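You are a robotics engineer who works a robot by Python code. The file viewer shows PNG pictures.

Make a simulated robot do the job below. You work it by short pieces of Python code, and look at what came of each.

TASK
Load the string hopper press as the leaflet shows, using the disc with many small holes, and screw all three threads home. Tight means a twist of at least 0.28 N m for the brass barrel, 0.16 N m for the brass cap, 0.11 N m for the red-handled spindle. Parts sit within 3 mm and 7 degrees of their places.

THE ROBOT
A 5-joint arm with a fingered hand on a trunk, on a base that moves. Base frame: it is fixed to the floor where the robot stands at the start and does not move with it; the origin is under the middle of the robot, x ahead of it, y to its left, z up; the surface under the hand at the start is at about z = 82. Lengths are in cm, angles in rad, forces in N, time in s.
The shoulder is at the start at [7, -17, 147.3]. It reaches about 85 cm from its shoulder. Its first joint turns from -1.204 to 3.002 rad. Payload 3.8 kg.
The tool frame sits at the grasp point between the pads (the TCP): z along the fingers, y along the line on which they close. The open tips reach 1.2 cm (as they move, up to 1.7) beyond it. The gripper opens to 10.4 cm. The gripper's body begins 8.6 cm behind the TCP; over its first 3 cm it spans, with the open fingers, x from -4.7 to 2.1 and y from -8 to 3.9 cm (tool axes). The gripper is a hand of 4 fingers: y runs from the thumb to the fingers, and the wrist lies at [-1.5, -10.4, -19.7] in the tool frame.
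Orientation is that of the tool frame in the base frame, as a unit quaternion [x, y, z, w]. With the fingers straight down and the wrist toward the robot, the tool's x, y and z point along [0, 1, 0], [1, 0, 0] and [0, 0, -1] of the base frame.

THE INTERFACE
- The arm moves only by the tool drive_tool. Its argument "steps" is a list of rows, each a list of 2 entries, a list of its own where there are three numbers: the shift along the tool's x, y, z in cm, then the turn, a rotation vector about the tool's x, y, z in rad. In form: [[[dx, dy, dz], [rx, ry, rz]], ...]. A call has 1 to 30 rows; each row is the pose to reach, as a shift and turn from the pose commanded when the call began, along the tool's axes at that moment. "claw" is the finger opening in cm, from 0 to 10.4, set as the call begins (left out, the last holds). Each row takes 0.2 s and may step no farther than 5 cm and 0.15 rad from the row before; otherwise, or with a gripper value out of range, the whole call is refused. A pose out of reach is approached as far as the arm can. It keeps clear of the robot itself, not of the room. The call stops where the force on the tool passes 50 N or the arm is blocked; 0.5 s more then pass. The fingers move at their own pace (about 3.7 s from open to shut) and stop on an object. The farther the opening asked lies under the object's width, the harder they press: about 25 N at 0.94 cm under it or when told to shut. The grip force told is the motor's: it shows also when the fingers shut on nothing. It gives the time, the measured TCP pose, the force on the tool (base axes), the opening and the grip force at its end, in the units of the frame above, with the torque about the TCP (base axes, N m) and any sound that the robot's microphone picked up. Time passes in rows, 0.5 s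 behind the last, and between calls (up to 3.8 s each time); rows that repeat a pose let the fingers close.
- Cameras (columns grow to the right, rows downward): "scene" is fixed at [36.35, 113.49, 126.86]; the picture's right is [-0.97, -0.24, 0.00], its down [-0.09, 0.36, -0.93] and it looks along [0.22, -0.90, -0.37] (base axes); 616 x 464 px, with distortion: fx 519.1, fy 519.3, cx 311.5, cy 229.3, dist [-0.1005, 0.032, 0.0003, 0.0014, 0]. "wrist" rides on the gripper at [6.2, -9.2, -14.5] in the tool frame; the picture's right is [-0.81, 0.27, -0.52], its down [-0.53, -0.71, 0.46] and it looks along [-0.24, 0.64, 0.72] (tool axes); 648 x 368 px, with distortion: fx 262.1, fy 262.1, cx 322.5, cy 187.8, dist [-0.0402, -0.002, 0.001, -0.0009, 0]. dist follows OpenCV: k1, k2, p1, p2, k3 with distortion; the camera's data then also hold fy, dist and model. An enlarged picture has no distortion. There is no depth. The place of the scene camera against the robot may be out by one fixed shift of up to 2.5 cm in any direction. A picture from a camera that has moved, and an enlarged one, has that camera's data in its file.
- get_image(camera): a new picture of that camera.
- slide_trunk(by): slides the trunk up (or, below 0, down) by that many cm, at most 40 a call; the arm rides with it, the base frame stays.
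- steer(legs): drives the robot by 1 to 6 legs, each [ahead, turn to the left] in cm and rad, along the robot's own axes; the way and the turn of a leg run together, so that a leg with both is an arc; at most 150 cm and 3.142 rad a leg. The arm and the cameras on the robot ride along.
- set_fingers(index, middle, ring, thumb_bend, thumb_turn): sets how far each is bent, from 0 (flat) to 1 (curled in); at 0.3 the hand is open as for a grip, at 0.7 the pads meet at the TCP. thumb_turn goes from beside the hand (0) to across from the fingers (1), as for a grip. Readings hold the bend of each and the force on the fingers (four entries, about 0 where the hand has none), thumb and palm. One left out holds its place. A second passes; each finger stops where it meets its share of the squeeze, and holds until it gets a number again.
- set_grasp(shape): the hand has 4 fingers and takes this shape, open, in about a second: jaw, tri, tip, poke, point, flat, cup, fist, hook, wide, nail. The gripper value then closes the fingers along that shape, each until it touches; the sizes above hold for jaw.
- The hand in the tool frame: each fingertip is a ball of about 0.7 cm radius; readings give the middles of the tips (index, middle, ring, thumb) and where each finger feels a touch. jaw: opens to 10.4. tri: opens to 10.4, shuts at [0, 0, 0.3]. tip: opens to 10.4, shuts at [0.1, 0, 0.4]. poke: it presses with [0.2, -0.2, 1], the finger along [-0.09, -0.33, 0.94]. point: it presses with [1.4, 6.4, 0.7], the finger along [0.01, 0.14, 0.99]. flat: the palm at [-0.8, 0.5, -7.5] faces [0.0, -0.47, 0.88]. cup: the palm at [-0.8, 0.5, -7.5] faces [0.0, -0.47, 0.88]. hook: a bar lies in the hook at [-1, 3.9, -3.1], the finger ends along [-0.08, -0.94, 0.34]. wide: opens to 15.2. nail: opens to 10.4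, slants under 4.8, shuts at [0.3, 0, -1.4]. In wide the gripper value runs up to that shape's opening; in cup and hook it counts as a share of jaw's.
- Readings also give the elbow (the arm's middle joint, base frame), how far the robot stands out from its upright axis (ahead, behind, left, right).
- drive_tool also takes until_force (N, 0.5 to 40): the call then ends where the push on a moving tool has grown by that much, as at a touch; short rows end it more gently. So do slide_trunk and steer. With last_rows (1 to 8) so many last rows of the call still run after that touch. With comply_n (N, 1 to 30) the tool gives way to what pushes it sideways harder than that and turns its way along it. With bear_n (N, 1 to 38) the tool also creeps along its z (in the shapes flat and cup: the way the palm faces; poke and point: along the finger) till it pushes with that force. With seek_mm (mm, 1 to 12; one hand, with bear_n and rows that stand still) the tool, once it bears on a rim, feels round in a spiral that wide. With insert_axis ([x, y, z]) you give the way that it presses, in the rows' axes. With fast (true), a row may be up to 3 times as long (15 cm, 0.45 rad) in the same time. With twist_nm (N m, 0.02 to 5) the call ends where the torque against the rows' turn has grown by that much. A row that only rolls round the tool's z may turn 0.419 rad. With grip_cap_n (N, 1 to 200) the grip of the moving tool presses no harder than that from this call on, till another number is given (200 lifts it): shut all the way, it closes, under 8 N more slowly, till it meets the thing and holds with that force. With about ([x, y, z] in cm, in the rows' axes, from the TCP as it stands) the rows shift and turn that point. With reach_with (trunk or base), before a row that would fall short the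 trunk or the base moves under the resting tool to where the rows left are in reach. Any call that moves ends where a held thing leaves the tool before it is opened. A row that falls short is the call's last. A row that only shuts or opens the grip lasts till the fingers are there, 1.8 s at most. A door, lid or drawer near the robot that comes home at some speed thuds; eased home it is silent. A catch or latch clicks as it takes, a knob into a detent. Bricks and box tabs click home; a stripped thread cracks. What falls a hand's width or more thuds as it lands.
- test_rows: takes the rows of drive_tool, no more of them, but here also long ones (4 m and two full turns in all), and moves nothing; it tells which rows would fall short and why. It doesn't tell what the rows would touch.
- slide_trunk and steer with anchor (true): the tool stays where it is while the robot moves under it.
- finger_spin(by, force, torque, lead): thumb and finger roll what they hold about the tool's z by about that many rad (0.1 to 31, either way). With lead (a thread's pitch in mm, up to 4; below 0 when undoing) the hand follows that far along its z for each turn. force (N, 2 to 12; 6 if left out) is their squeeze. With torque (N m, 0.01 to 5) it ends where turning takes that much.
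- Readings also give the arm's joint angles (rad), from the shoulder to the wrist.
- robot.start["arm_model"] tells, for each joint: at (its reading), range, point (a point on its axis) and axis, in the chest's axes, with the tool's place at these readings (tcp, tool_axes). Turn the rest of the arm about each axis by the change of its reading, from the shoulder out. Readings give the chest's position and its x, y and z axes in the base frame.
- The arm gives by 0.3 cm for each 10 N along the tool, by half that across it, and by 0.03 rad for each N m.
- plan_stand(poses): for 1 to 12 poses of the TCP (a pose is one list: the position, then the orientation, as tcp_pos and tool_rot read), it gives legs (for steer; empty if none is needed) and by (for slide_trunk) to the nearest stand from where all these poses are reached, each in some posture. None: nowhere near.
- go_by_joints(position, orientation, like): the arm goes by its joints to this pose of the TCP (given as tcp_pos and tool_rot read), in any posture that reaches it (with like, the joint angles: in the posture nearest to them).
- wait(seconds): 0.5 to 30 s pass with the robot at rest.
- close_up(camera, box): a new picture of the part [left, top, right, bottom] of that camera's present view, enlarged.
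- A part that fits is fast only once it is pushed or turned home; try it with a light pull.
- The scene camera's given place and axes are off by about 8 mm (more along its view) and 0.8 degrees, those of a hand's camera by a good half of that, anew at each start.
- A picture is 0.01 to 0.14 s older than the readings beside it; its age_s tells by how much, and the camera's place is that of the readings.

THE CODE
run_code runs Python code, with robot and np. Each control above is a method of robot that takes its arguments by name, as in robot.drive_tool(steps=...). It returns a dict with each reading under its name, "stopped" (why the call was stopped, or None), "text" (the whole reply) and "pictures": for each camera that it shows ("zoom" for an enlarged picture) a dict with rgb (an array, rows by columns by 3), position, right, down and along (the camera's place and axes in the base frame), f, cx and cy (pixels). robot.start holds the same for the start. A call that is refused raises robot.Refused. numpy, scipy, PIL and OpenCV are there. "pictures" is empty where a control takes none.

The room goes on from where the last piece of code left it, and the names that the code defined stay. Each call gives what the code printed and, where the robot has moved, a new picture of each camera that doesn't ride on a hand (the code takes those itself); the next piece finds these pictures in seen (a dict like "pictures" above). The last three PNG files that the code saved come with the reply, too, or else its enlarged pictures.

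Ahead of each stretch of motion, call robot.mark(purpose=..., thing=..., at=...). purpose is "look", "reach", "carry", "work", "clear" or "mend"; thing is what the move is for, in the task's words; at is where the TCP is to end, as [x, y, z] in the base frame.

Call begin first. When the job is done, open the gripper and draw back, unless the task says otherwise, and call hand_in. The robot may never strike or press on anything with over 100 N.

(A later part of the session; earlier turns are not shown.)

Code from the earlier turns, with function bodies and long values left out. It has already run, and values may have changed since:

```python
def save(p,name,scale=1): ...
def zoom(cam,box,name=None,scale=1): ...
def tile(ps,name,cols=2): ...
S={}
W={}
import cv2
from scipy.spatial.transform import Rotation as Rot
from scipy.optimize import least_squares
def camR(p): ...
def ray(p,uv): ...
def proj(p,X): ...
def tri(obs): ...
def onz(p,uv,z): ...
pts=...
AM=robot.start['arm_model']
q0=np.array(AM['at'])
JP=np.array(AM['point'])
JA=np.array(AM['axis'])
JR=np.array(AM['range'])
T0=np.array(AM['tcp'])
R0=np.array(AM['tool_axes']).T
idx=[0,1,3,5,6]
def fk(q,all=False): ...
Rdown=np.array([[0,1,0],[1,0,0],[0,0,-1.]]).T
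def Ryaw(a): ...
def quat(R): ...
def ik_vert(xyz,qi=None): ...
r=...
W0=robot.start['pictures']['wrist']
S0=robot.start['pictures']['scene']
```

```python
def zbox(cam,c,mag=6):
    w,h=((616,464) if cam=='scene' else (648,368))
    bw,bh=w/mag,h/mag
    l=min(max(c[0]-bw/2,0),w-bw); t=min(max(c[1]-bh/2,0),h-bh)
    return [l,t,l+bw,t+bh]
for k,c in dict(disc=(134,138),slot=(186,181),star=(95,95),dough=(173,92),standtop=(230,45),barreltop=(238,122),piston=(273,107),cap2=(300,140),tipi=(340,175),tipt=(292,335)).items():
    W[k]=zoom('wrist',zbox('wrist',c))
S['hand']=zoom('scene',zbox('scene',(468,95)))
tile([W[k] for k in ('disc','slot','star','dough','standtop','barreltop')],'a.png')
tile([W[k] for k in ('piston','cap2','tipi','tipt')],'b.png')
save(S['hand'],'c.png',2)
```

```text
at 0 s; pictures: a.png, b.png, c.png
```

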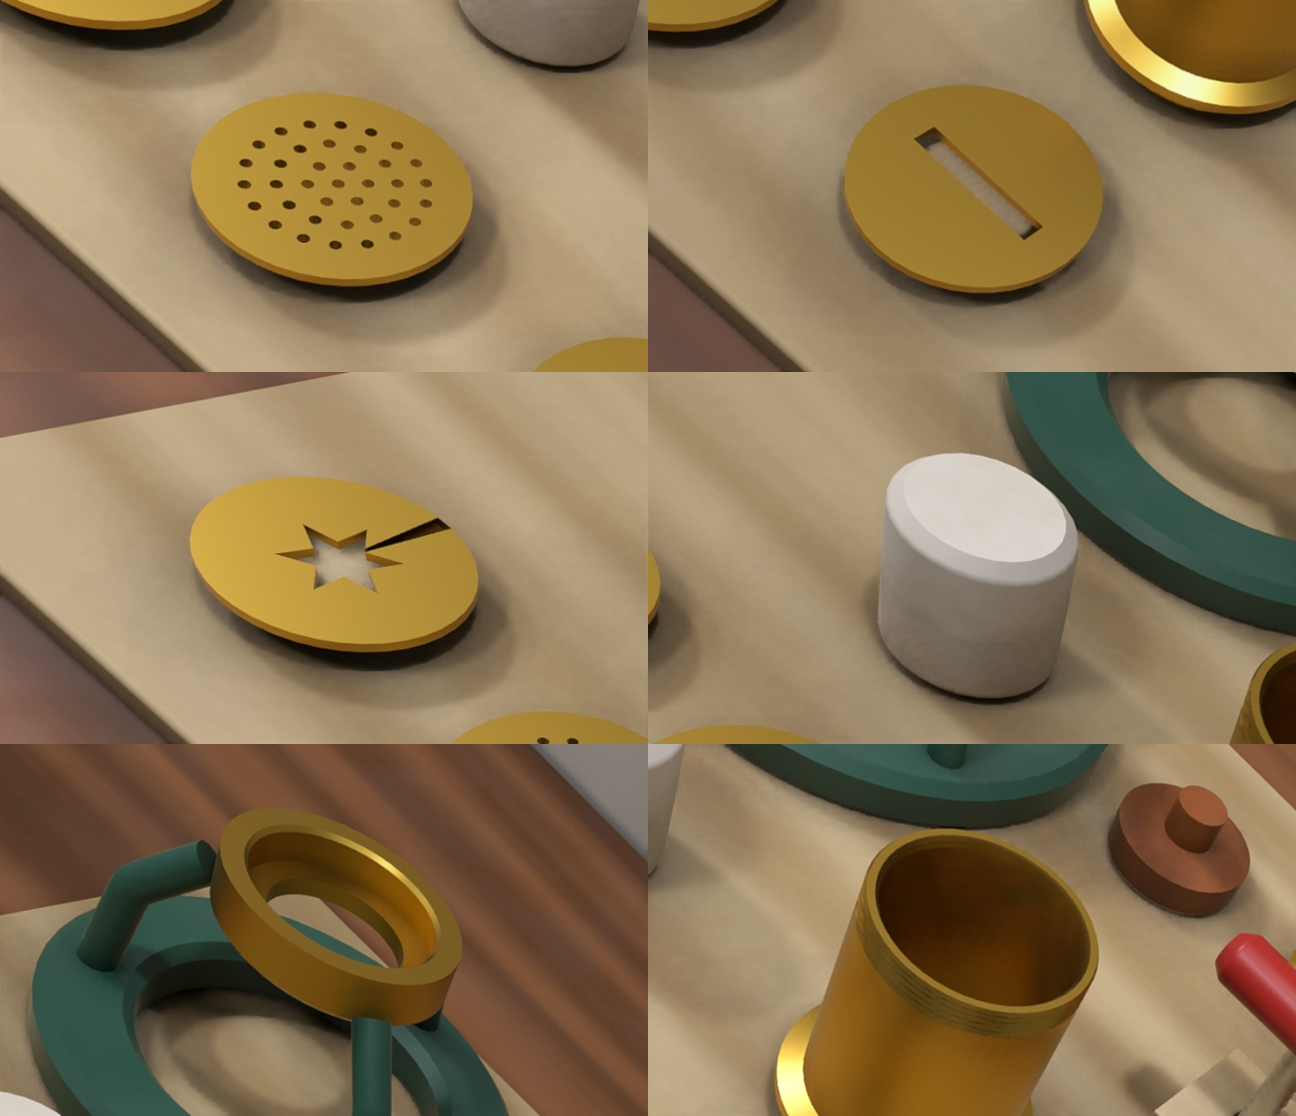

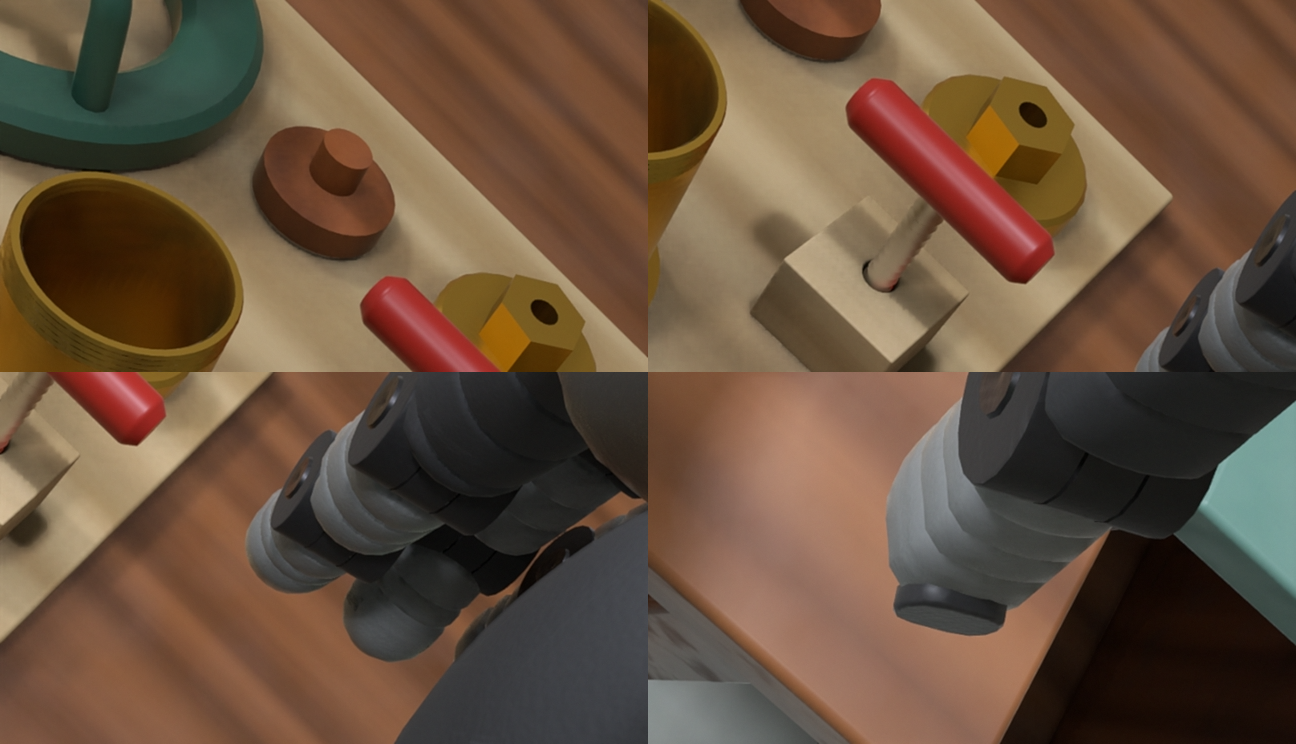

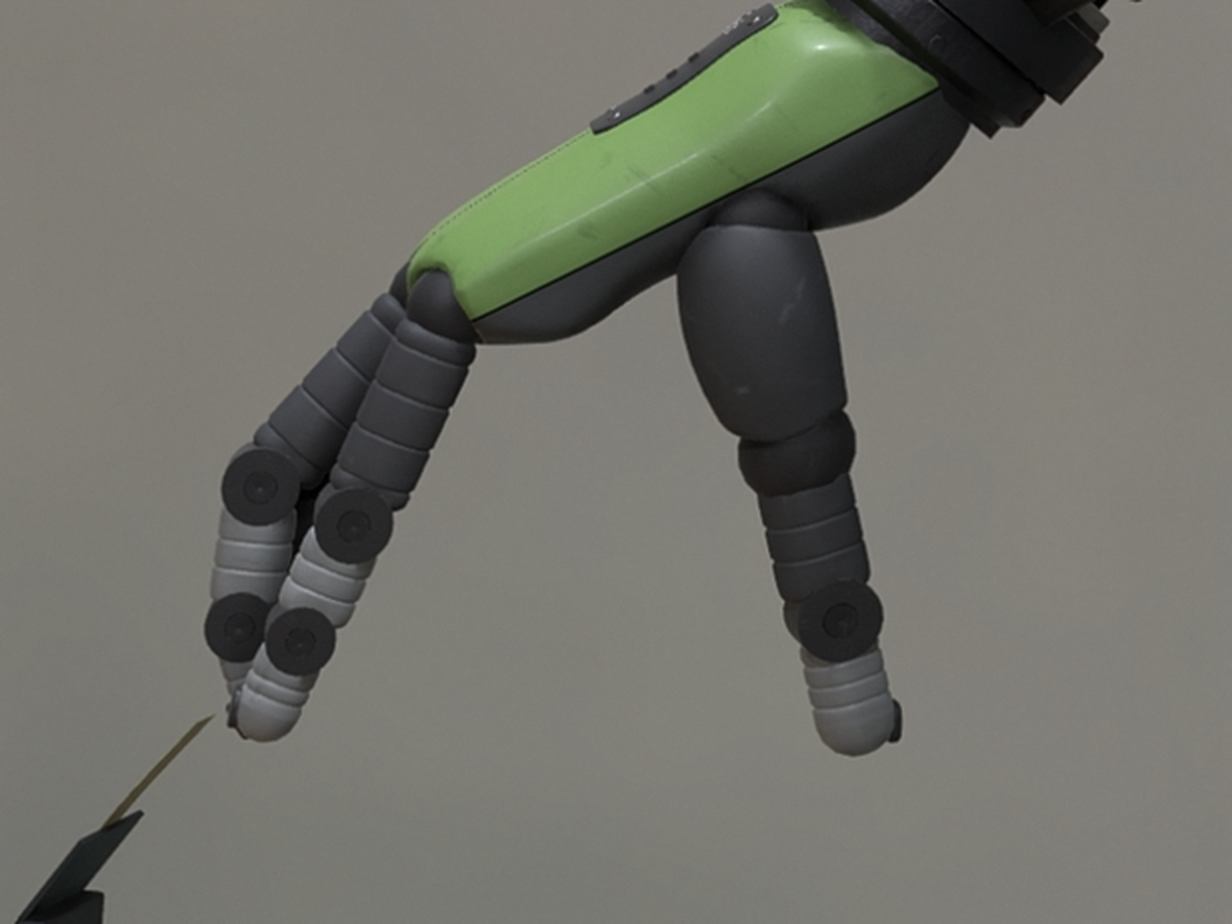

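```python
STATES=[]   # measured tool pose per rest state
def add_state(r,wp):
    Rt=Rot.from_quat(r['tool_rot']).as_matrix()
    STATES.append(dict(p=np.array(r['tcp_pos']),R=Rt,cp=np.array(wp['position']),cR=camR(wp),r=r)); return len(STATES)-1
add_state(robot.start,W0)
for p in list(W.values())+[W0]: p['cam']='wrist';p['st']=0
for p in list(S.values())+[S0]: p['cam']='scene';p['st']=0
POBS=[];TOBS=[];COBS=[]
POBS+=[(S['discs'],'disc',(352,208)),(W['disc'],'disc',(338,183.5)),
(S['discs'],'slot',(426,126)),(W['slot'],'slot',(329.5,182)),
(S['cap'],'caphole',(196,161.5)),(W['cap2'],'caphole',(385,114.5)),
(S['discs'],'cornerL',(329,440)),(W0,'cornerL',(22.5,80.5)),
(S['stand'],'standtop',(291,119.5)),(W['stand'],'standtop',(371,99)),
(S['mid'],'dough',(214,300)),(W['stand'],'dough',(154,263.5)),
(S['mid'],'barrel',(333,118.5)),(W['barrel'],'barrel',(426,188)),
]
ft=np.array(robot.start['fingertips'])
TOBS+=[(S['hand'],ft[0],(133.5,354)),(S['hand'],ft[3],(426,357.5)),(W['tipi'],ft[0],(298,169)),(W['tipi'],ft[1],(394,238))]
CAL=dict(s=np.zeros(6),w=np.zeros(6),st={})
def stcorr(st,cal):
    d=cal['st'].get(st,np.zeros(6)); return d[:3],Rot.from_rotvec(d[3:]).as_matrix()
def toolpose(st,cal=None):
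    cal=cal or CAL; dt,dR=stcorr(st,cal); s=STATES[st]; return s['p']+dt,dR@s['R']
def cor(p,cal=None):
    cal=cal or CAL
    q={k:v for k,v in p.items()}
    R=camR(p); pos=np.array(p['position'],float)
    if p['cam']=='scene':
        pos=pos+cal['s'][:3]; R=R@Rot.from_rotvec(cal['s'][3:]).as_matrix()
    else:
        pos=pos+R@cal['w'][:3]; R=R@Rot.from_rotvec(cal['w'][3:]).as_matrix()
        dt,dR=stcorr(p['st'],cal); tp=STATES[p['st']]['p']; pos=tp+dt+dR@(pos-tp); R=dR@R
    q['position']=pos;q['right'],q['down'],q['along']=R.T
    return q
PTS={}
for p,n,uv in POBS:
    if n not in PTS: PTS[n]=tri([(cor(a),c) for a,b,c in POBS if b==n])[0]
CIRC={}  # name -> dict(ax=axis name, z, r)
AX={}    # axis name -> xy
def circ_res(pc,uv,c,z,r):
    # distance of edge pixels to projected circle (pixels), via homography + Sampson
    R=camR(pc);K=np.array([[pc['f'],0,pc['cx']],[0,pc['f'],pc['cy']],[0,0,1]])
    H=K@R.T@np.c_[[1,0,0],[0,1,0],np.array([c[0],c[1],z])-pc['position']]
    Hi=np.linalg.inv(H); C=Hi.T@np.diag([1,1,-r*r])@Hi
    U=np.c_[uv,np.ones(len(uv))]; G=U@C
    return (G*U).sum(1)/(2*np.linalg.norm(G[:,:2],axis=1))
def solve(verbose=True):
    pn=sorted(PTS);an=sorted(AX);cn=sorted(CIRC)
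    sts=sorted({o[0]['st'] for o in POBS+COBS if o[0]['cam']=='wrist'}|{o[0]['st'] for o in TOBS})
    x0=np.concatenate([CAL['s'],CAL['w']]+[CAL['st'].get(s,np.zeros(6)) for s in sts]+[PTS[n] for n in pn]+[AX[n] for n in an]+[[CIRC[n]['z'],CIRC[n]['r']] for n in cn])
    def unpack(x):
        cal=dict(s=x[:6],w=x[6:12],st={});i=12
        for s in sts: cal['st'][s]=x[i:i+6];i+=6
        P={};A={};C={}
        for n in pn: P[n]=x[i:i+3];i+=3
        for n in an: A[n]=x[i:i+2];i+=2
        for n in cn: C[n]=x[i:i+2];i+=2
        return cal,P,A,C
    def f(x,rep=False):
        cal,P,A,C=unpack(x);res=[cal['s'][:3]/1.5,cal['s'][3:]/0.012,cal['w'][:3]/0.35,cal['w'][3:]/0.007]
        for s in sts: res+=[cal['st'][s][:3]/0.05,cal['st'][s][3:]/0.002]
        for p,n,uv in POBS:
            e=(proj(cor(p,cal),P[n])[0]-uv);res.append(e/1.0)
            if rep and np.abs(e).max()>1.5: print(' pt',n,p['cam'],p['st'],e)
        for p,t,uv in TOBS:
            tp,tR=toolpose(p['st'],cal);pc=cor(p,cal);X=tp+tR@t
            e=(proj(pc,X)[0]-uv)*np.linalg.norm(X-pc['position'])/p['f'];res.append(e/0.06)
            if rep: print(' tip',p['cam'],p['st'],e)
        for p,n,uv in COBS:
            e=circ_res(cor(p,cal),uv,A[CIRC[n]['ax']],*C[n]);res.append(e/(0.5*np.sqrt(max(len(e)/5,1))))
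            if rep and np.sqrt((e**2).mean())>0.9: print(' circ',n,p['cam'],p['st'],len(e),round(np.sqrt((e**2).mean()),2))
        res.append((x-x0)[12+6*len(sts):]/3.0)
        return np.concatenate(res)
    s=least_squares(f,x0,loss='soft_l1',f_scale=1.5,x_scale='jac',max_nfev=25)
    cal,P,A,C=unpack(s.x);CAL.update(cal);PTS.update(P);AX.update(A)
    for n in cn: CIRC[n]['z'],CIRC[n]['r']=C[n]
    sd=np.sqrt(np.diag(np.linalg.inv(s.jac.T@s.jac)));scal,sP,sA,sC=unpack(sd)
    if verbose:
        f(s.x,True);print('scene',CAL['s'],scal['s']);print('wrist',CAL['w'],scal['w'])
        for n in pn: print(n,PTS[n],sP[n])
        for n in an: print('axis',n,AX[n],sA[n])
        for n in cn: print('circ',n,C[n],sC[n])
solve()
```

```text
tip scene 0 [-0.06  -0.031]
 tip scene 0 [0.03  0.065]
 tip wrist 0 [-0.032  0.012]
 tip wrist 0 [ 0.049 -0.032]
scene [ 1.153 -1.998 -0.432 -0.001 -0.01  -0.006] [1.003 0.884 0.9   0.007 0.008 0.006]
wrist [-0.034  0.285 -0.106 -0.007 -0.005  0.01 ] [0.143 0.148 0.195 0.006 0.006 0.007]
barrel [51.939 -3.793 92.284] [0.199 0.167 0.185]
caphole [ 66.834 -14.38   86.246] [0.288 0.249 0.258]
cornerL [44.157 22.987 83.495] [0.332 0.351 0.325]
disc [45.082  6.989 84.792] [0.237 0.22  0.242]
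dough [54.329  7.72  88.786] [0.258 0.232 0.246]
slot [43.211 -2.152 84.726] [0.197 0.181 0.207]
standtop [68.658  6.549 91.602] [0.312 0.284 0.277]
at 0 s; pictures: none, as the robot has not moved
```

```python
from scipy.ndimage import map_coordinates, gaussian_filter
def cpts(c,z,r,a): return np.c_[c[0]+r*np.cos(a),c[1]+r*np.sin(a),np.full(len(a),z)]
def edges(p,c,z,r,arcs=((0,360),),win=4,n=72,thr=3,pc=None):
    # arcs in degrees relative to the direction toward the camera (0 = near side)
    pc=pc or cor(p); a0=np.arctan2(pc['position'][1]-c[1],pc['position'][0]-c[0])
    a=np.concatenate([np.radians(np.arange(s,e,360/n)) for s,e in arcs])+a0
    uv=proj(pc,cpts(c,z,r,a));t=proj(pc,cpts(c,z,r,a+0.01))-uv;t/=np.linalg.norm(t,axis=1)[:,None];nrm=np.c_[t[:,1],-t[:,0]]
    im=gaussian_filter(p['rgb'].astype(float),(0.6,0.6,0));s=np.arange(-win-0.5,win+0.51,0.25);out=[]
    H,Wd=im.shape[:2]
    for u,nn,tt in zip(uv,nrm,t):
        if not(win+2<u[0]<Wd-win-3 and win+2<u[1]<H-win-3): continue
        prof=0
        for o in (-1.5,0,1.5):
            P=u+s[:,None]*nn+o*tt
            prof=prof+np.stack([map_coordinates(im[...,k],[P[:,1],P[:,0]],order=1) for k in range(3)],1)/3
        g=np.linalg.norm(prof[4:]-prof[:-4],axis=1);k=g.argmax()
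        if g[k]<thr or k==0 or k==len(g)-1: continue
        lo,hi=max(k-3,0),min(k+4,len(g));w=np.clip(g[lo:hi]-0.6*g[k],0,None)
        out.append(u+nn*(s[2:-2][lo:hi]@w/w.sum()))
    return np.array(out)
def snap(p,c,z,r,arcs=((0,360),),wins=(6,3,2),fixr=False):
    pc=cor(p);c=np.array(c,float)
    for w in wins:
        uv=edges(p,c,z,r,arcs,w,pc=pc)
        if len(uv)<6: return None,c,r,9
        x0=np.r_[c,r]
        s=least_squares(lambda x:np.r_[circ_res(pc,uv,x[:2],z,x[2]),(x-x0)*np.array([1,1,100 if fixr else 1])],x0,loss='cauchy',f_scale=0.6)
        c=s.x[:2];r=s.x[2]
    e=circ_res(pc,uv,c,z,r);k=np.abs(e)<1.0
    return uv[k],c,r,k.mean()
def grab(p,name,arcs=((0,360),),wins=(6,3,2),add=True,fixr=False,quiet=False):
    C=CIRC[name];uv,c,r,fr=snap(p,AX[C['ax']],C['z'],C['r'],arcs,wins,fixr)
    if not quiet: print(name,p['cam'],p['st'],None if uv is None else len(uv),'dc',c-AX[C['ax']],'r',round(r,3),'inl',round(fr,2))
    if add and uv is not None:
        COBS[:]=[o for o in COBS if not(o[0] is p and o[1]==name)];COBS.append((p,name,uv))
def overlay(p,circs=(),pts=(),scale=2,obs=True):
    im=cv2.resize(p['rgb'],None,fx=scale,fy=scale,interpolation=cv2.INTER_CUBIC).copy();pc=cor(p)
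    T=lambda uv:tuple(int(round(v)) for v in (np.array(uv)+0.5)*scale-0.5)
    for c in circs:
        if isinstance(c,str): c=(AX[CIRC[c]['ax']],CIRC[c]['z'],CIRC[c]['r'])
        for u in proj(pc,cpts(*c,np.linspace(0,2*np.pi,90))): cv2.circle(im,T(u),1,(0,255,255),-1)
    if obs:
        for o in COBS:
            if o[0] is p:
                for u in o[2]: cv2.circle(im,T(u),1,(255,0,255),-1)
    for X in pts: cv2.drawMarker(im,T(proj(pc,X)[0]),(0,255,0),cv2.MARKER_CROSS,10,1)
    return im
AX.update(stand=PTS['standtop'][:2].copy(),disc=PTS['disc'][:2].copy(),slot=PTS['slot'][:2].copy(),dough=PTS['dough'][:2].copy(),barrel=PTS['barrel'][:2].copy())
AX['star']=onz(cor(W['star']),(339,187),84.78)[:2]
def rad(p,uv,ax,z): return float(np.linalg.norm(onz(cor(p),uv,z)[:2]-AX[ax]))
CIRC.update(disc=dict(ax='disc',z=84.79,r=rad(W['disc'],(191,175),'disc',84.79)),slot=dict(ax='slot',z=84.73,r=2.75),star=dict(ax='star',z=84.78,r=2.75),
 dough=dict(ax='dough',z=88.79,r=rad(W['dough'],(418,152),'dough',88.79)),
 barrel_o=dict(ax='barrel',z=92.28,r=rad(W['barreltop'],(448,208),'barrel',92.28)),barrel_i=dict(ax='barrel',z=92.28,r=rad(W['barreltop'],(229,148),'barrel',92.28)),
 stand_o=dict(ax='stand',z=91.6,r=rad(W['standtop'],(462,195),'stand',91.6)),stand_i=dict(ax='stand',z=91.6,r=rad(W['standtop'],(244,115),'stand',91.6)))
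print(CIRC)
tile([overlay(W['standtop'],['stand_o','stand_i'],scale=1),overlay(W['barreltop'],['barrel_o','barrel_i'],scale=1),overlay(S['stand'],['stand_o','stand_i'],scale=1),overlay(S['mid'],['barrel_o','barrel_i','dough','disc'],scale=1),overlay(W['discs'],['disc','slot','star','dough'],scale=1),overlay(S['discs'],['disc','slot','star','dough'],scale=1)],'a.png')
```

```text
{'disc': {'ax': 'disc', 'z': 84.79, 'r': 2.8452108814333337}, 'slot': {'ax': 'slot', 'z': 84.73, 'r': 2.75}, 'star': {'ax': 'star', 'z': 84.78, 'r': 2.75}, 'dough': {'ax': 'dough', 'z': 88.79, 'r': 2.006908233168293}, 'barrel_o': {'ax': 'barrel', 'z': 92.28, 'r': 2.913417440434133}, 'barrel_i': {'ax': 'barrel', 'z': 92.28, 'r': 2.473622544326805}, 'stand_o': {'ax': 'stand', 'z': 91.6, 'r': 4.0775382237300954}, 'stand_i': {'ax': 'stand', 'z': 91.6, 'r': 2.819897363913621}}
at 0 s; pictures: a.png
```

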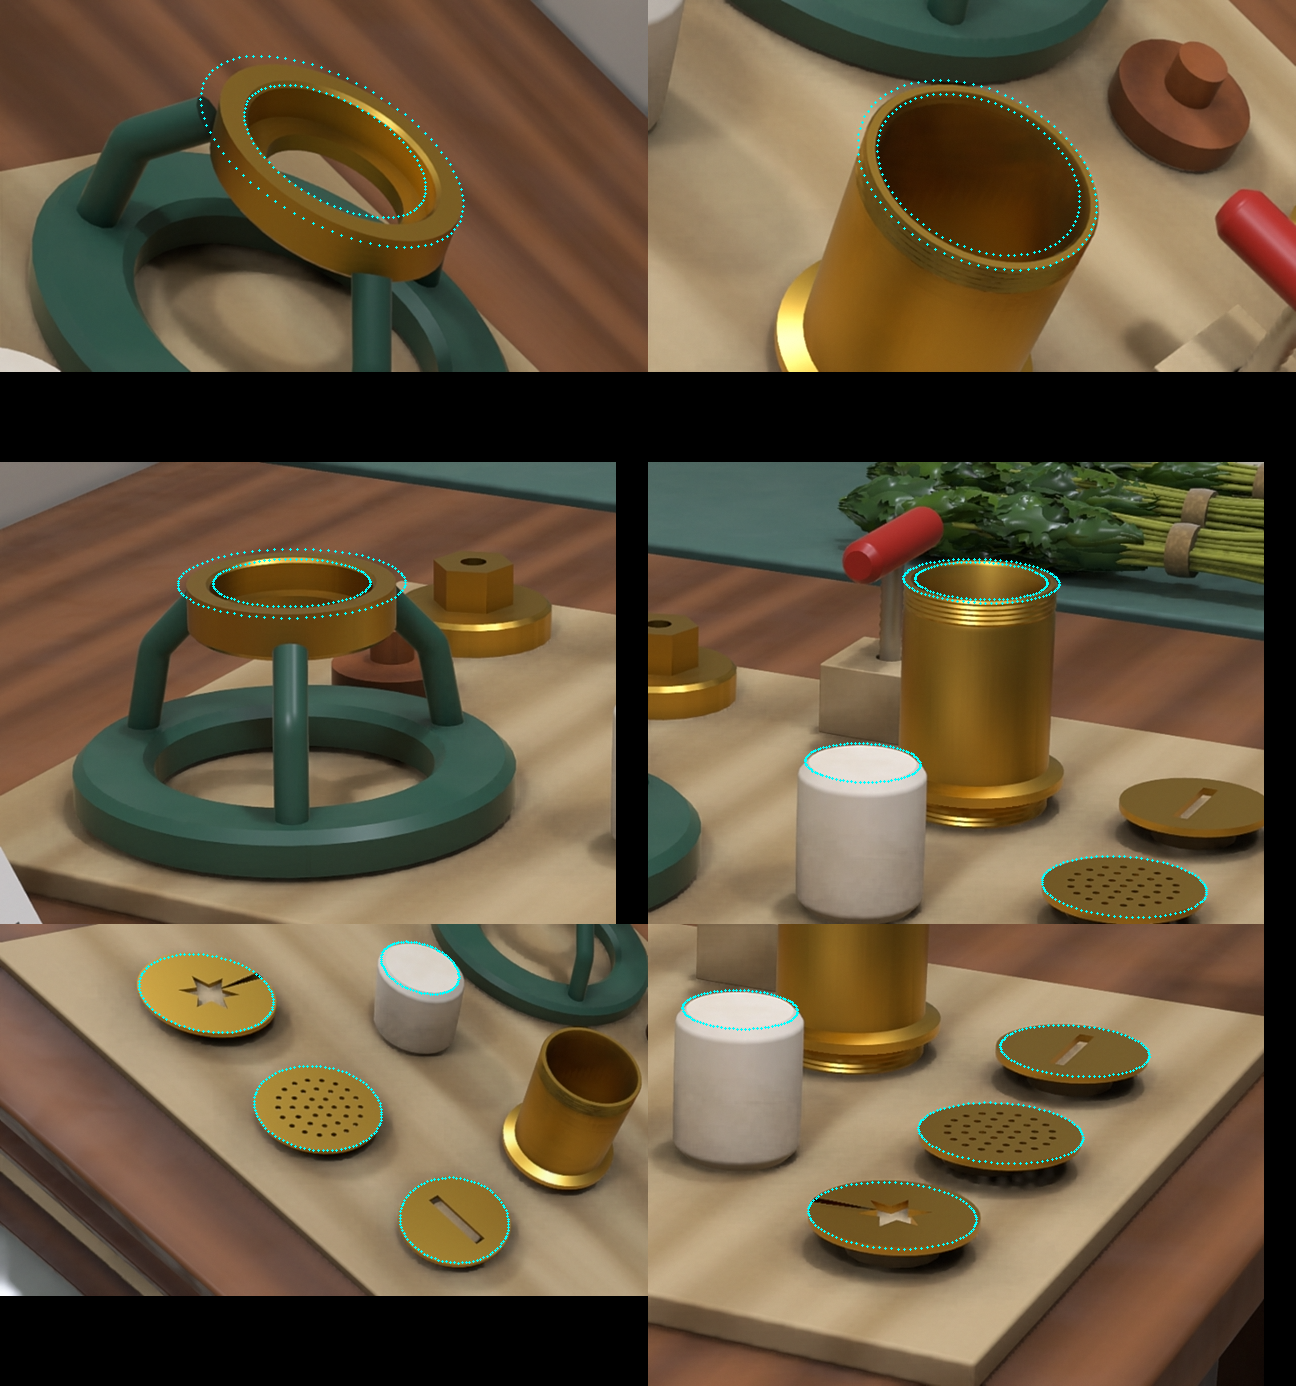

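```python
POBS[:]=[o for o in POBS if o[1] not in('standtop','dough','barrel')]
for n in ('standtop','dough','barrel'): PTS.pop(n)
CIRC['stand_o']['r']=3.75;CIRC['stand_i']['r']=3.05;CIRC['barrel_o']['r']=2.8;CIRC['barrel_i']['r']=2.5
for n in('disc','slot','star'):CIRC[n]['r']=2.8
def seed(p,name,uvs,arcs=((0,360),),wins=(3,2),add=True):
    C=CIRC[name];pc=cor(p);x0=np.r_[AX[C['ax']],C['r']]
    s=least_squares(lambda x:np.r_[circ_res(pc,np.array(uvs,float),x[:2],C['z'],x[2]),(x-x0)],x0)
    uv,c,r,fr=snap(p,s.x[:2],C['z'],s.x[2],arcs,wins)
    print(name,p['cam'],p['st'],len(uv),'dc',c-AX[C['ax']],'r',round(r,3),'inl',round(fr,2))
    if add:
        COBS[:]=[o for o in COBS if not(o[0] is p and o[1]==name)];COBS.append((p,name,uv))
for n in('disc','slot','star'):
    grab(W[n],n,wins=(4,2,2));grab(S['discs'],n,wins=(3,2,2))
grab(W['dough'],'dough',arcs=((-100,100),(160,200)),wins=(4,2,2));grab(S['mid'],'dough',arcs=((-100,100),(160,200)),wins=(3,2,2))
seed(W['standtop'],'stand_o',[(220,105),(275,64),(370,96),(462,195),(400,241),(300,197)])
seed(S['stand'],'stand_o',[(187,120),(291,91),(396,120),(291,154)])
seed(W['barreltop'],'barrel_i',[(229,145),(295,94),(440,200),(365,262),(275,222)])
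seed(W['barreltop'],'barrel_o',[(219,145),(295,85),(449,205),(365,272),(270,232)])
seed(S['mid'],'barrel_o',[(258,118),(333,98),(409,120),(333,140)])
solve()
tile([overlay(W['standtop'],['stand_o','stand_i'],scale=2)[80:640,350:1000],overlay(W['barreltop'],['barrel_o','barrel_i'],scale=2)[80:640,350:1000],overlay(S['stand'],['stand_o','stand_i'],scale=2)[100:500,300:900],overlay(S['mid'],['barrel_o','barrel_i','dough','disc'],scale=2)[150:700,250:900]],'a.png')
```

```text
disc wrist 0 72 dc [-0.006  0.006] r 2.838 inl 1.0
disc scene 0 70 dc [ 0.025 -0.036] r 2.806 inl 1.0
slot wrist 0 71 dc [-0.016 -0.034] r 2.839 inl 0.99
slot scene 0 68 dc [ 0.103 -0.079] r 2.803 inl 0.99
star wrist 0 72 dc [ 0.031 -0.006] r 2.839 inl 1.0
star scene 0 69 dc [-0.041 -0.19 ] r 2.804 inl 0.97
dough wrist 0 48 dc [ 0.076 -0.081] r 1.887 inl 1.0
dough scene 0 46 dc [0.021 0.018] r 1.865 inl 1.0
stand_o wrist 0 72 dc [ 0.226 -0.164] r 3.775 inl 1.0
stand_o scene 0 61 dc [ 0.038 -0.02 ] r 3.738 inl 0.85
barrel_i wrist 0 72 dc [ 0.041 -0.108] r 2.631 inl 1.0
barrel_o wrist 0 59 dc [ 0.044 -0.109] r 2.83 inl 0.94
barrel_o scene 0 55 dc [-0.005  0.208] r 2.876 inl 0.89
 tip scene 0 [0.025 0.004]
 tip scene 0 [-0.019  0.016]
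 tip wrist 0 [-0.039  0.007]
 tip wrist 0 [ 0.056 -0.01 ]
 circ barrel_o scene 0 55 1.0
scene [ 1.018 -0.513 -0.694  0.005 -0.013  0.001] [0.811 0.7   0.251 0.002 0.006 0.003]
wrist [-0.084  0.511  0.224  0.004 -0.001  0.006] [0.092 0.098 0.119 0.004 0.004 0.005]
caphole [ 67.283 -14.323  86.312] [0.204 0.199 0.157]
cornerL [44.448 23.08  83.048] [0.254 0.256 0.177]
disc [45.381  6.947 84.473] [0.166 0.147 0.155]
slot [43.523 -2.25  84.469] [0.123 0.109 0.156]
axis barrel [52.294 -3.909] [0.136 0.127]
axis disc [45.382  6.949] [0.164 0.146]
axis dough [54.702  7.689] [0.188 0.177]
axis slot [43.545 -2.281] [0.119 0.106]
axis stand [69.209  6.536] [0.238 0.24 ]
axis star [48.104 15.147] [0.211 0.19 ]
circ barrel_i [92.108  2.651] [0.118 0.016]
circ barrel_o [92.107  2.862] [0.117 0.017]
circ disc [84.48   2.852] [0.152 0.016]
circ dough [88.581  1.901] [0.136 0.012]
circ slot [84.46   2.852] [0.15  0.016]
circ stand_i [91.6   3.05] [3. 3.]
circ stand_o [91.577  3.807] [0.131 0.023]
circ star [84.494  2.851] [0.155 0.017]
at 0 s; pictures: a.png
```

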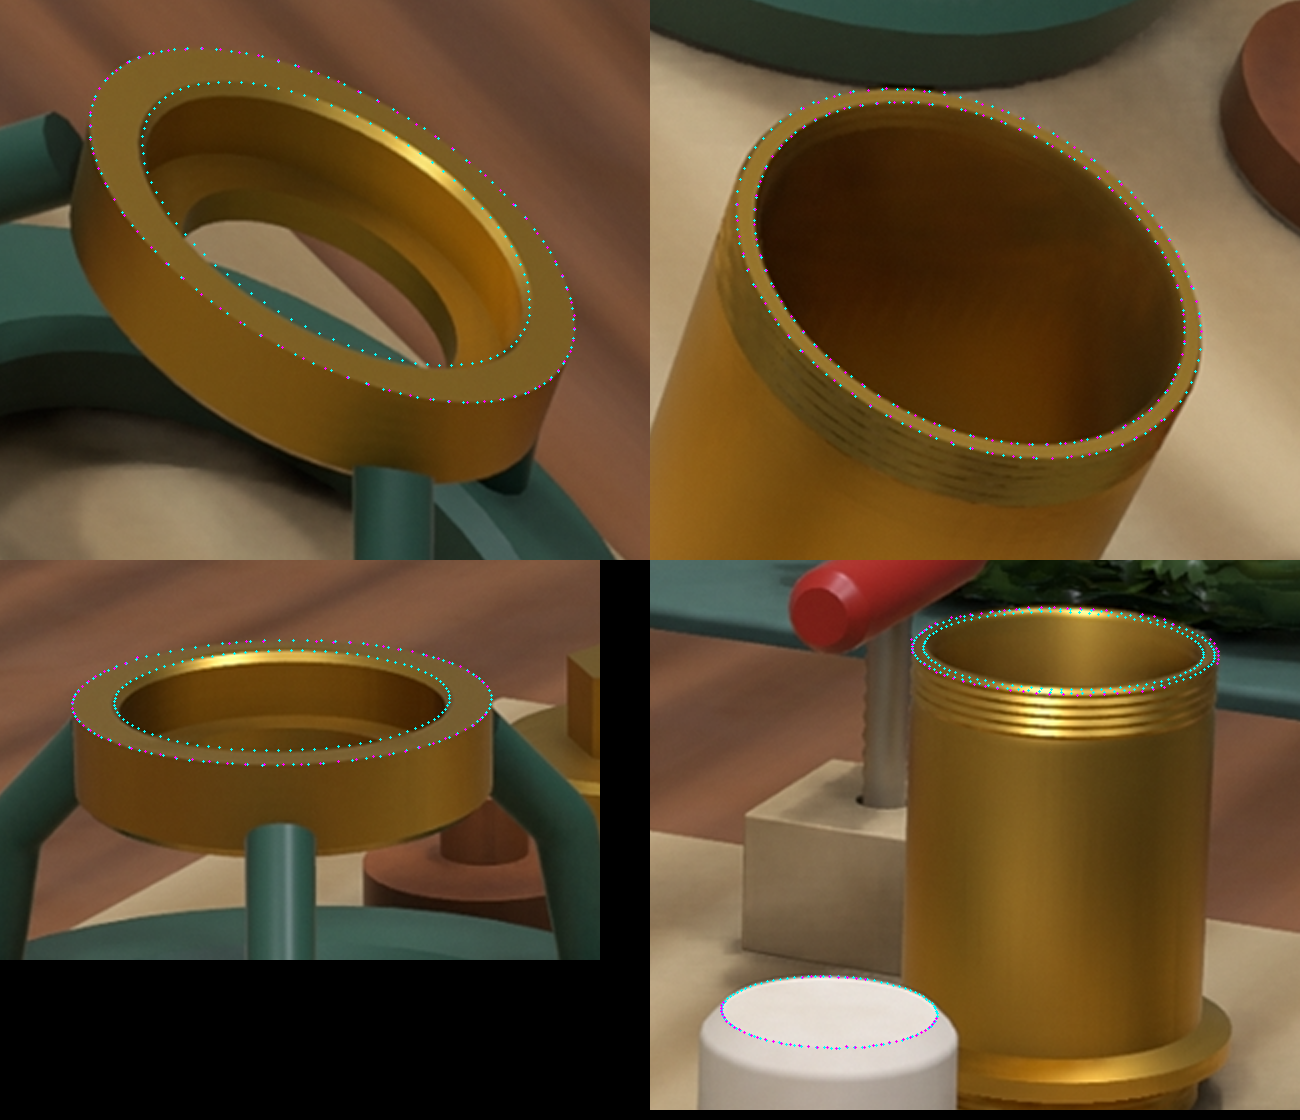

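```python
COBS[:]=[o for o in COBS if not(o[0] is S['mid'] and o[1]=='barrel_o')]
def gam(im,g=0.55): return (255*(im/255.)**g).astype(np.uint8)
def crop(p,box,scale=4,g=1):
    im=p['rgb'] if isinstance(p,dict) else p
    return gam(cv2.resize(im[box[1]:box[3],box[0]:box[2]],None,fx=scale,fy=scale,interpolation=cv2.INTER_CUBIC),g)
def avgzoom(cam,box,n=4):
    ps=[zoom(cam,box) for _ in range(n)];p=ps[0];p['rgb']=np.mean([q['rgb'] for q in ps],0).astype(np.uint8);p['cam']=cam;p['st']=len(STATES)-1;return p
p=avgzoom('scene',[340,200,440,275])
save(crop(p,(150,90,520,360),3.5,0.55),'a.png')
def prof(p,uv,c):
    # (r,z) in the vertical plane through axis c facing the camera
    o,d=ray(cor(p),uv);n=np.r_[np.array(c)-o[:2],0];n/=np.linalg.norm(n)
    X=o+d*((np.r_[c,0]-o)@n)/(d@n);return np.array([np.cross(n,X-np.r_[c,0])[2]*-1,X[2]])
def oncyl(p,uv,c,r,far=False):
    o,d=ray(cor(p),uv);oo=o[:2]-c;a=d[:2]@d[:2];b=2*oo@d[:2];cc=oo@oo-r*r
    t=(-b+(1 if far else -1)*np.sqrt(max(b*b-4*a*cc,0)))/(2*a);return o+t*d
save(crop(S['mid'],(140,30,440,462),3,0.8),'b.png')
save(crop(S['stand'],(170,70,570,260),3,0.8),'c.png')
```

```text
at 0 s; pictures: a.png, b.png, c.png
```

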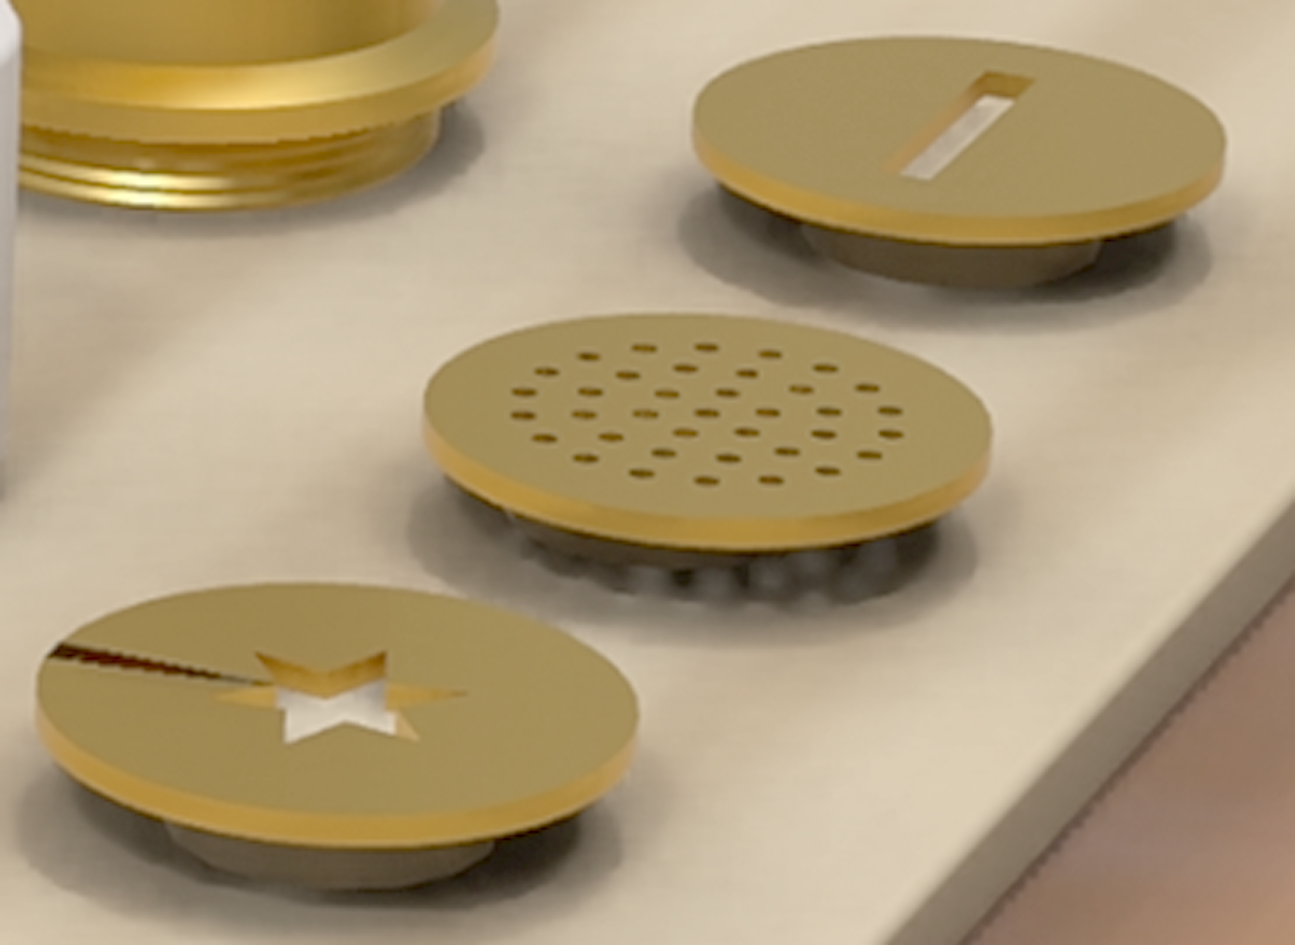

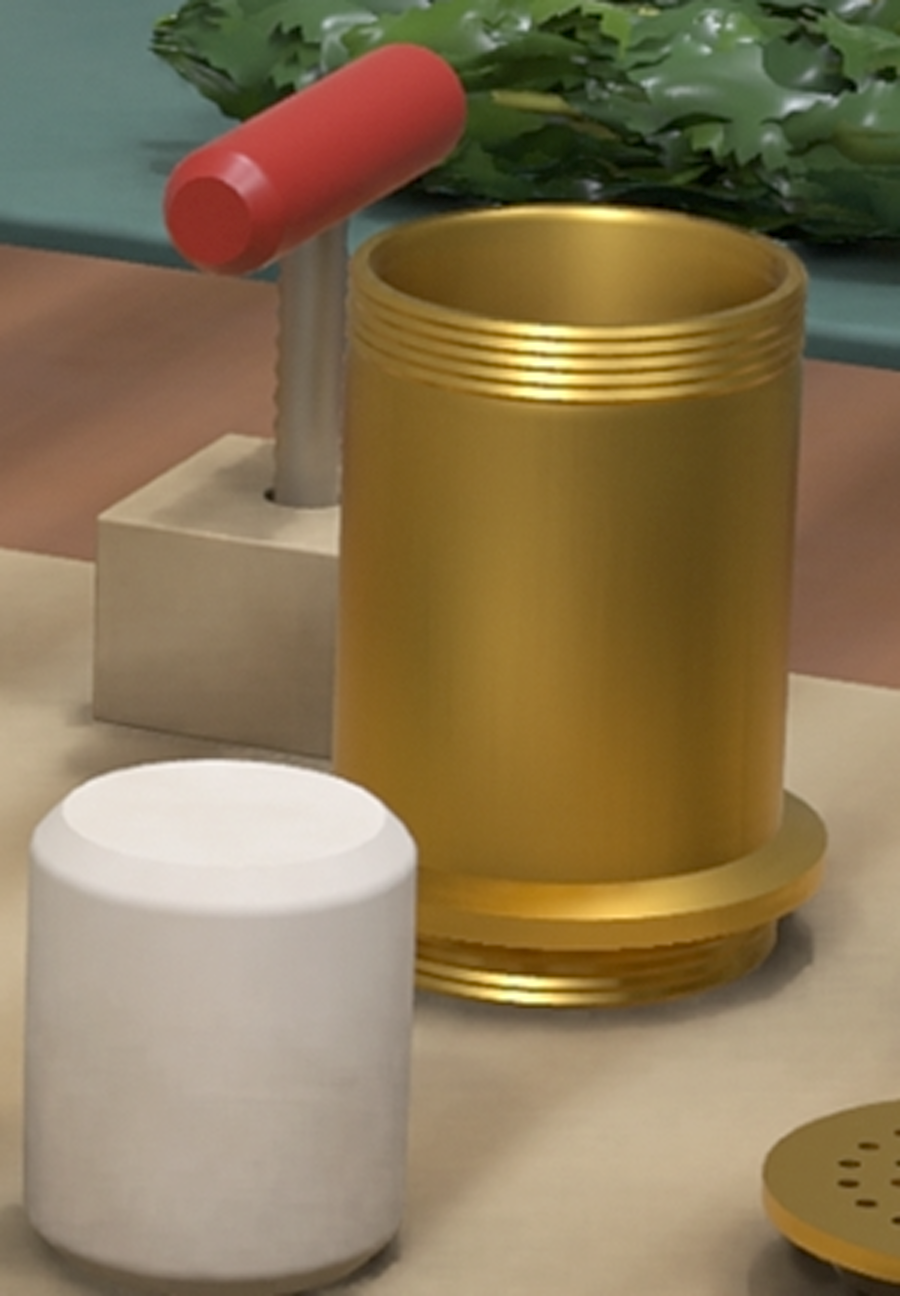

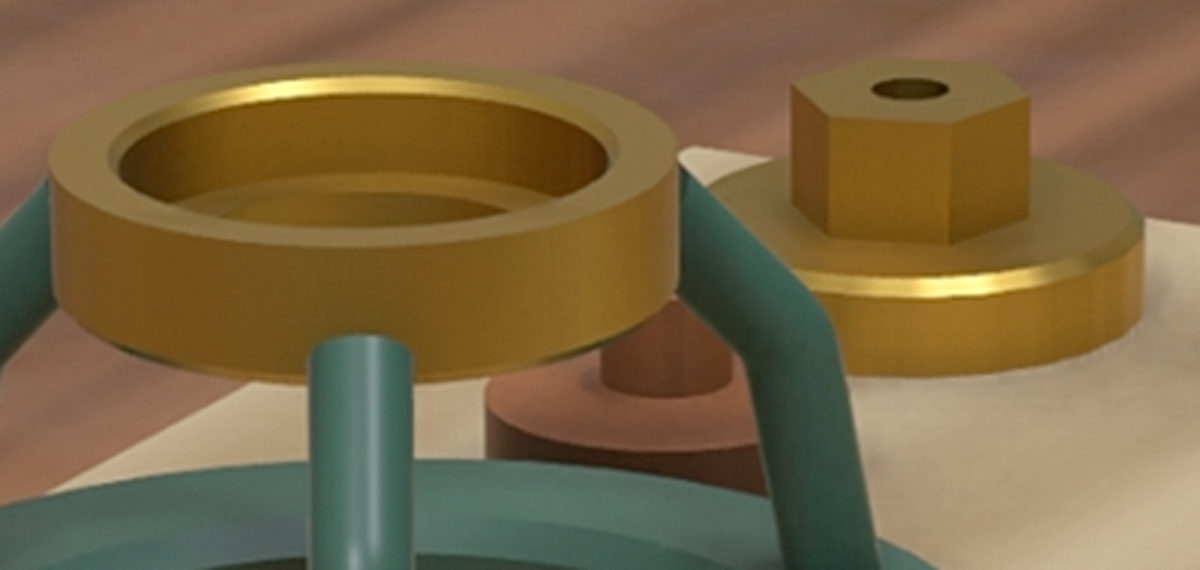

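```python
solve(False)
cs=lambda u,v:(170+(u+.5)/3-.5,70+(v+.5)/3-.5)
cm=lambda u,v:(140+(u+.5)/3-.5,30+(v+.5)/3-.5)
A=AX['stand'];p=S['stand']
print('socket r',prof(p,cs(119,168),A),prof(p,cs(609,168),A),'chamfer',prof(p,cs(108,152),A),prof(p,cs(621,152),A))
print('chamfer low z',oncyl(p,cs(364,94),A,2.96,True),'ledge',oncyl(p,cs(364,172),A,2.96,True),'ring bottom',oncyl(p,cs(280,381),A,3.8))
print('base',prof(p,(73,312),A),prof(p,(516,303),A),oncyl(p,(291,415),A,8.2))
B=AX['barrel'];p=S['mid']
print('barrel r',prof(p,cm(345,500),B),prof(p,cm(796,500),B),'flange',prof(p,cm(828,845),B),'foot',prof(p,cm(776,935),B))
print('bottom',oncyl(p,cm(555,1007),B,2.8),'flange low',oncyl(p,cm(555,949),B,3.45),'flange hi',oncyl(p,cm(555,918),B,3.45),'thr',[oncyl(p,cm(560,v),B,2.85)[2] for v in(331,347,363,379,395)])
D=AX['dough'];print('dough',prof(p,cm(29,900),D),prof(p,cm(417,900),D),oncyl(p,cm(215,1280),D,2.25))
C=PTS['caphole'][:2];p=S['stand'];AX['cap']=C.copy()
print('cap r',prof(p,cs(1144,240),C),'hex',prof(p,cs(791,84),C),prof(p,cs(1030,97),C),prof(p,cs(1030,214),C),'hole',prof(p,cs(871,89),C),prof(p,cs(949,89),C))
print('cap bottom',oncyl(p,cs(910,377),C,3.3),'side top',oncyl(p,cs(910,298),C,3.3),oncyl(p,cs(910,276),C,3.15))
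X,e=tri([(cor(W['piston']),(348,149.5)),(cor(S['stand']),cs(667,285))]);print('piston',X,e)
for z in (85.4,85.6,85.8,86,86.2):
    X=onz(cor(W['piston']),(348,149.5),z);print(z,X,prof(p,cs(600,360),X[:2]),prof(p,cs(733,370),X[:2]),prof(p,cs(485,395),X[:2]))
print('handle ends',tri([(cor(S['mid']),cm(209,221)),(cor(W['cap2']),(213,92))]))
for z in (92,92.3,92.6): print(onz(cor(W['cap2']),(213,92),z),onz(cor(W['cap2']),(392,268),z))
print('hole',tri([(cor(S['mid']),cm(310,494)),(cor(W['cap2']),(233,276))]))
print(AX,PTS)
```

```text
socket r [-2.953 91.37 ] [ 2.98  91.268] chamfer [-3.08  91.575] [ 3.127 91.468]
chamfer low z [70.007  3.665 91.358] ledge [70.025  3.67  90.347] ring bottom [69.135 10.31  89.844]
base [-8.192 84.244] [ 8.258 84.275] [67.028 14.42  83.331]
barrel r [-2.805 88.93 ] [ 2.931 89.125] flange [ 3.557 84.474] foot [ 2.948 83.21 ]
bottom [51.809 -1.178 83.133] flange low [51.757 -0.528 84.158] flange hi [51.773 -0.525 84.575] thr [np.float64(92.10674125173217), np.float64(91.90034952028677), np.float64(91.69369780141061), np.float64(91.48678549006125), np.float64(91.27961197901608)]
dough [-2.266 87.382] [ 2.308 87.504] [54.298  9.875 83.502]
cap r [ 3.33  84.078] hex [-1.715 86.397] [ 1.685 86.208] [ 1.697 84.465] hole [-0.577 86.324] [ 0.532 86.326]
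cap bottom [ 66.49  -11.109  83.114] side top [ 66.493 -11.109  84.278] [ 66.527 -11.255  84.552]
piston [68.593 -5.666 86.049] [0.02, 0.02]
85.4 [69.454 -5.59  85.4  ] [-0.047 84.926] [ 1.749 84.766] [-1.607 84.442]
85.6 [69.199 -5.614 85.6  ] [-0.299 84.94 ] [ 1.496 84.782] [-1.858 84.455]
85.8 [68.945 -5.637 85.8  ] [-0.551 84.954] [ 1.244 84.797] [-2.11  84.468]
86 [68.69 -5.66 86.  ] [-0.803 84.968] [ 0.992 84.812] [-2.361 84.481]
86.2 [68.436 -5.684 86.2  ] [-1.054 84.981] [ 0.739 84.827] [-2.612 84.494]
handle ends (array([57.875, -9.166, 90.945]), [0.02, 0.02])
[56.726 -9.189 92.   ] [ 54.961 -15.734  92.   ]
[56.388 -9.195 92.3  ] [ 54.642 -15.673  92.3  ]
[56.051 -9.2   92.6  ] [ 54.323 -15.612  92.6  ]
hole (array([ 56.921, -12.582,  86.138]), [0.01, 0.01])
{'stand': array([69.191,  6.51 ]), 'disc': array([45.397,  6.921]), 'slot': array([43.555, -2.311]), 'dough': array([54.711,  7.663]), 'barrel': array([52.289, -3.936]), 'star': array([48.121, 15.124]), 'cap': array([ 67.228, -14.326])} {'disc': array([45.394,  6.918, 84.442]), 'slot': array([43.533, -2.281, 84.456]), 'caphole': array([ 67.228, -14.326,  86.331]), 'cornerL': array([44.482, 23.072, 82.997])}
at 0 s; pictures: none, as the robot has not moved
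```

```python
ps=zoom('scene',[300,250,616,464]);ps['cam']='scene';ps['st']=0
pw=zoom('wrist',[0,170,350,368]);pw['cam']='wrist';pw['st']=0
a=onz(cor(W0),(22.5,80.5),83);b=onz(cor(W0),(211.5,260.5),83);t=(a-b)/np.linalg.norm(a-b);n=np.array([t[1],-t[0],0]);print(a,b,n,np.arctan2(n[1],n[0]))
X=onz(cor(ps),(260.5,400.5),0);print('leg foot',X,X@n)
for nm,u1,u2 in [('low shelf end',(257,369),(383,303)),('base corner',(311,353),(297,304))]:
    X,e=tri([(cor(ps),u1),(cor(pw),u2)]);print(nm,X,e,X@n)
X=onz(cor(pw),(545,361),82);print('top corner',X,X@n)
for z in (15,20,25,45,50):
    print(z,[round(onz(cor(pw),u,z)@n,1) for u in[(42,0),(383,303)]],[round(onz(cor(ps),u,z)@n,1) for u in[(257,369),(215,440),(279,166),(190,330)]])
```

```text
[44.674 23.156 83.   ] [ 35.669 -11.35   83.   ] [ 0.968 -0.253  0.   ] -0.2552956687538351
leg foot [ 30.316 -25.28    0.   ] 35.7171440351963
low shelf end [ 30.965 -24.523   7.221] [0.52, 0.52] 36.15415279707173
base corner [ 24.876 -10.007  24.478] [0.26, 0.26] 26.5968356663294
top corner [ 26.564 -28.304  82.   ] 32.85096147032251
15 [np.float64(36.1), np.float64(35.0)] [np.float64(34.8), np.float64(36.0), np.float64(48.3), np.float64(47.3)]
20 [np.float64(35.6), np.float64(34.5)] [np.float64(33.6), np.float64(34.8), np.float64(46.4), np.float64(45.5)]
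25 [np.float64(35.1), np.float64(34.1)] [np.float64(32.3), np.float64(33.5), np.float64(44.6), np.float64(43.8)]
45 [np.float64(33.1), np.float64(32.3)] [np.float64(27.5), np.float64(28.4), np.float64(37.3), np.float64(36.6)]
50 [np.float64(32.6), np.float64(31.8)] [np.float64(26.3), np.float64(27.1), np.float64(35.5), np.float64(34.9)]
at 0 s; pictures: 052_zoom.png, 053_zoom.png
```

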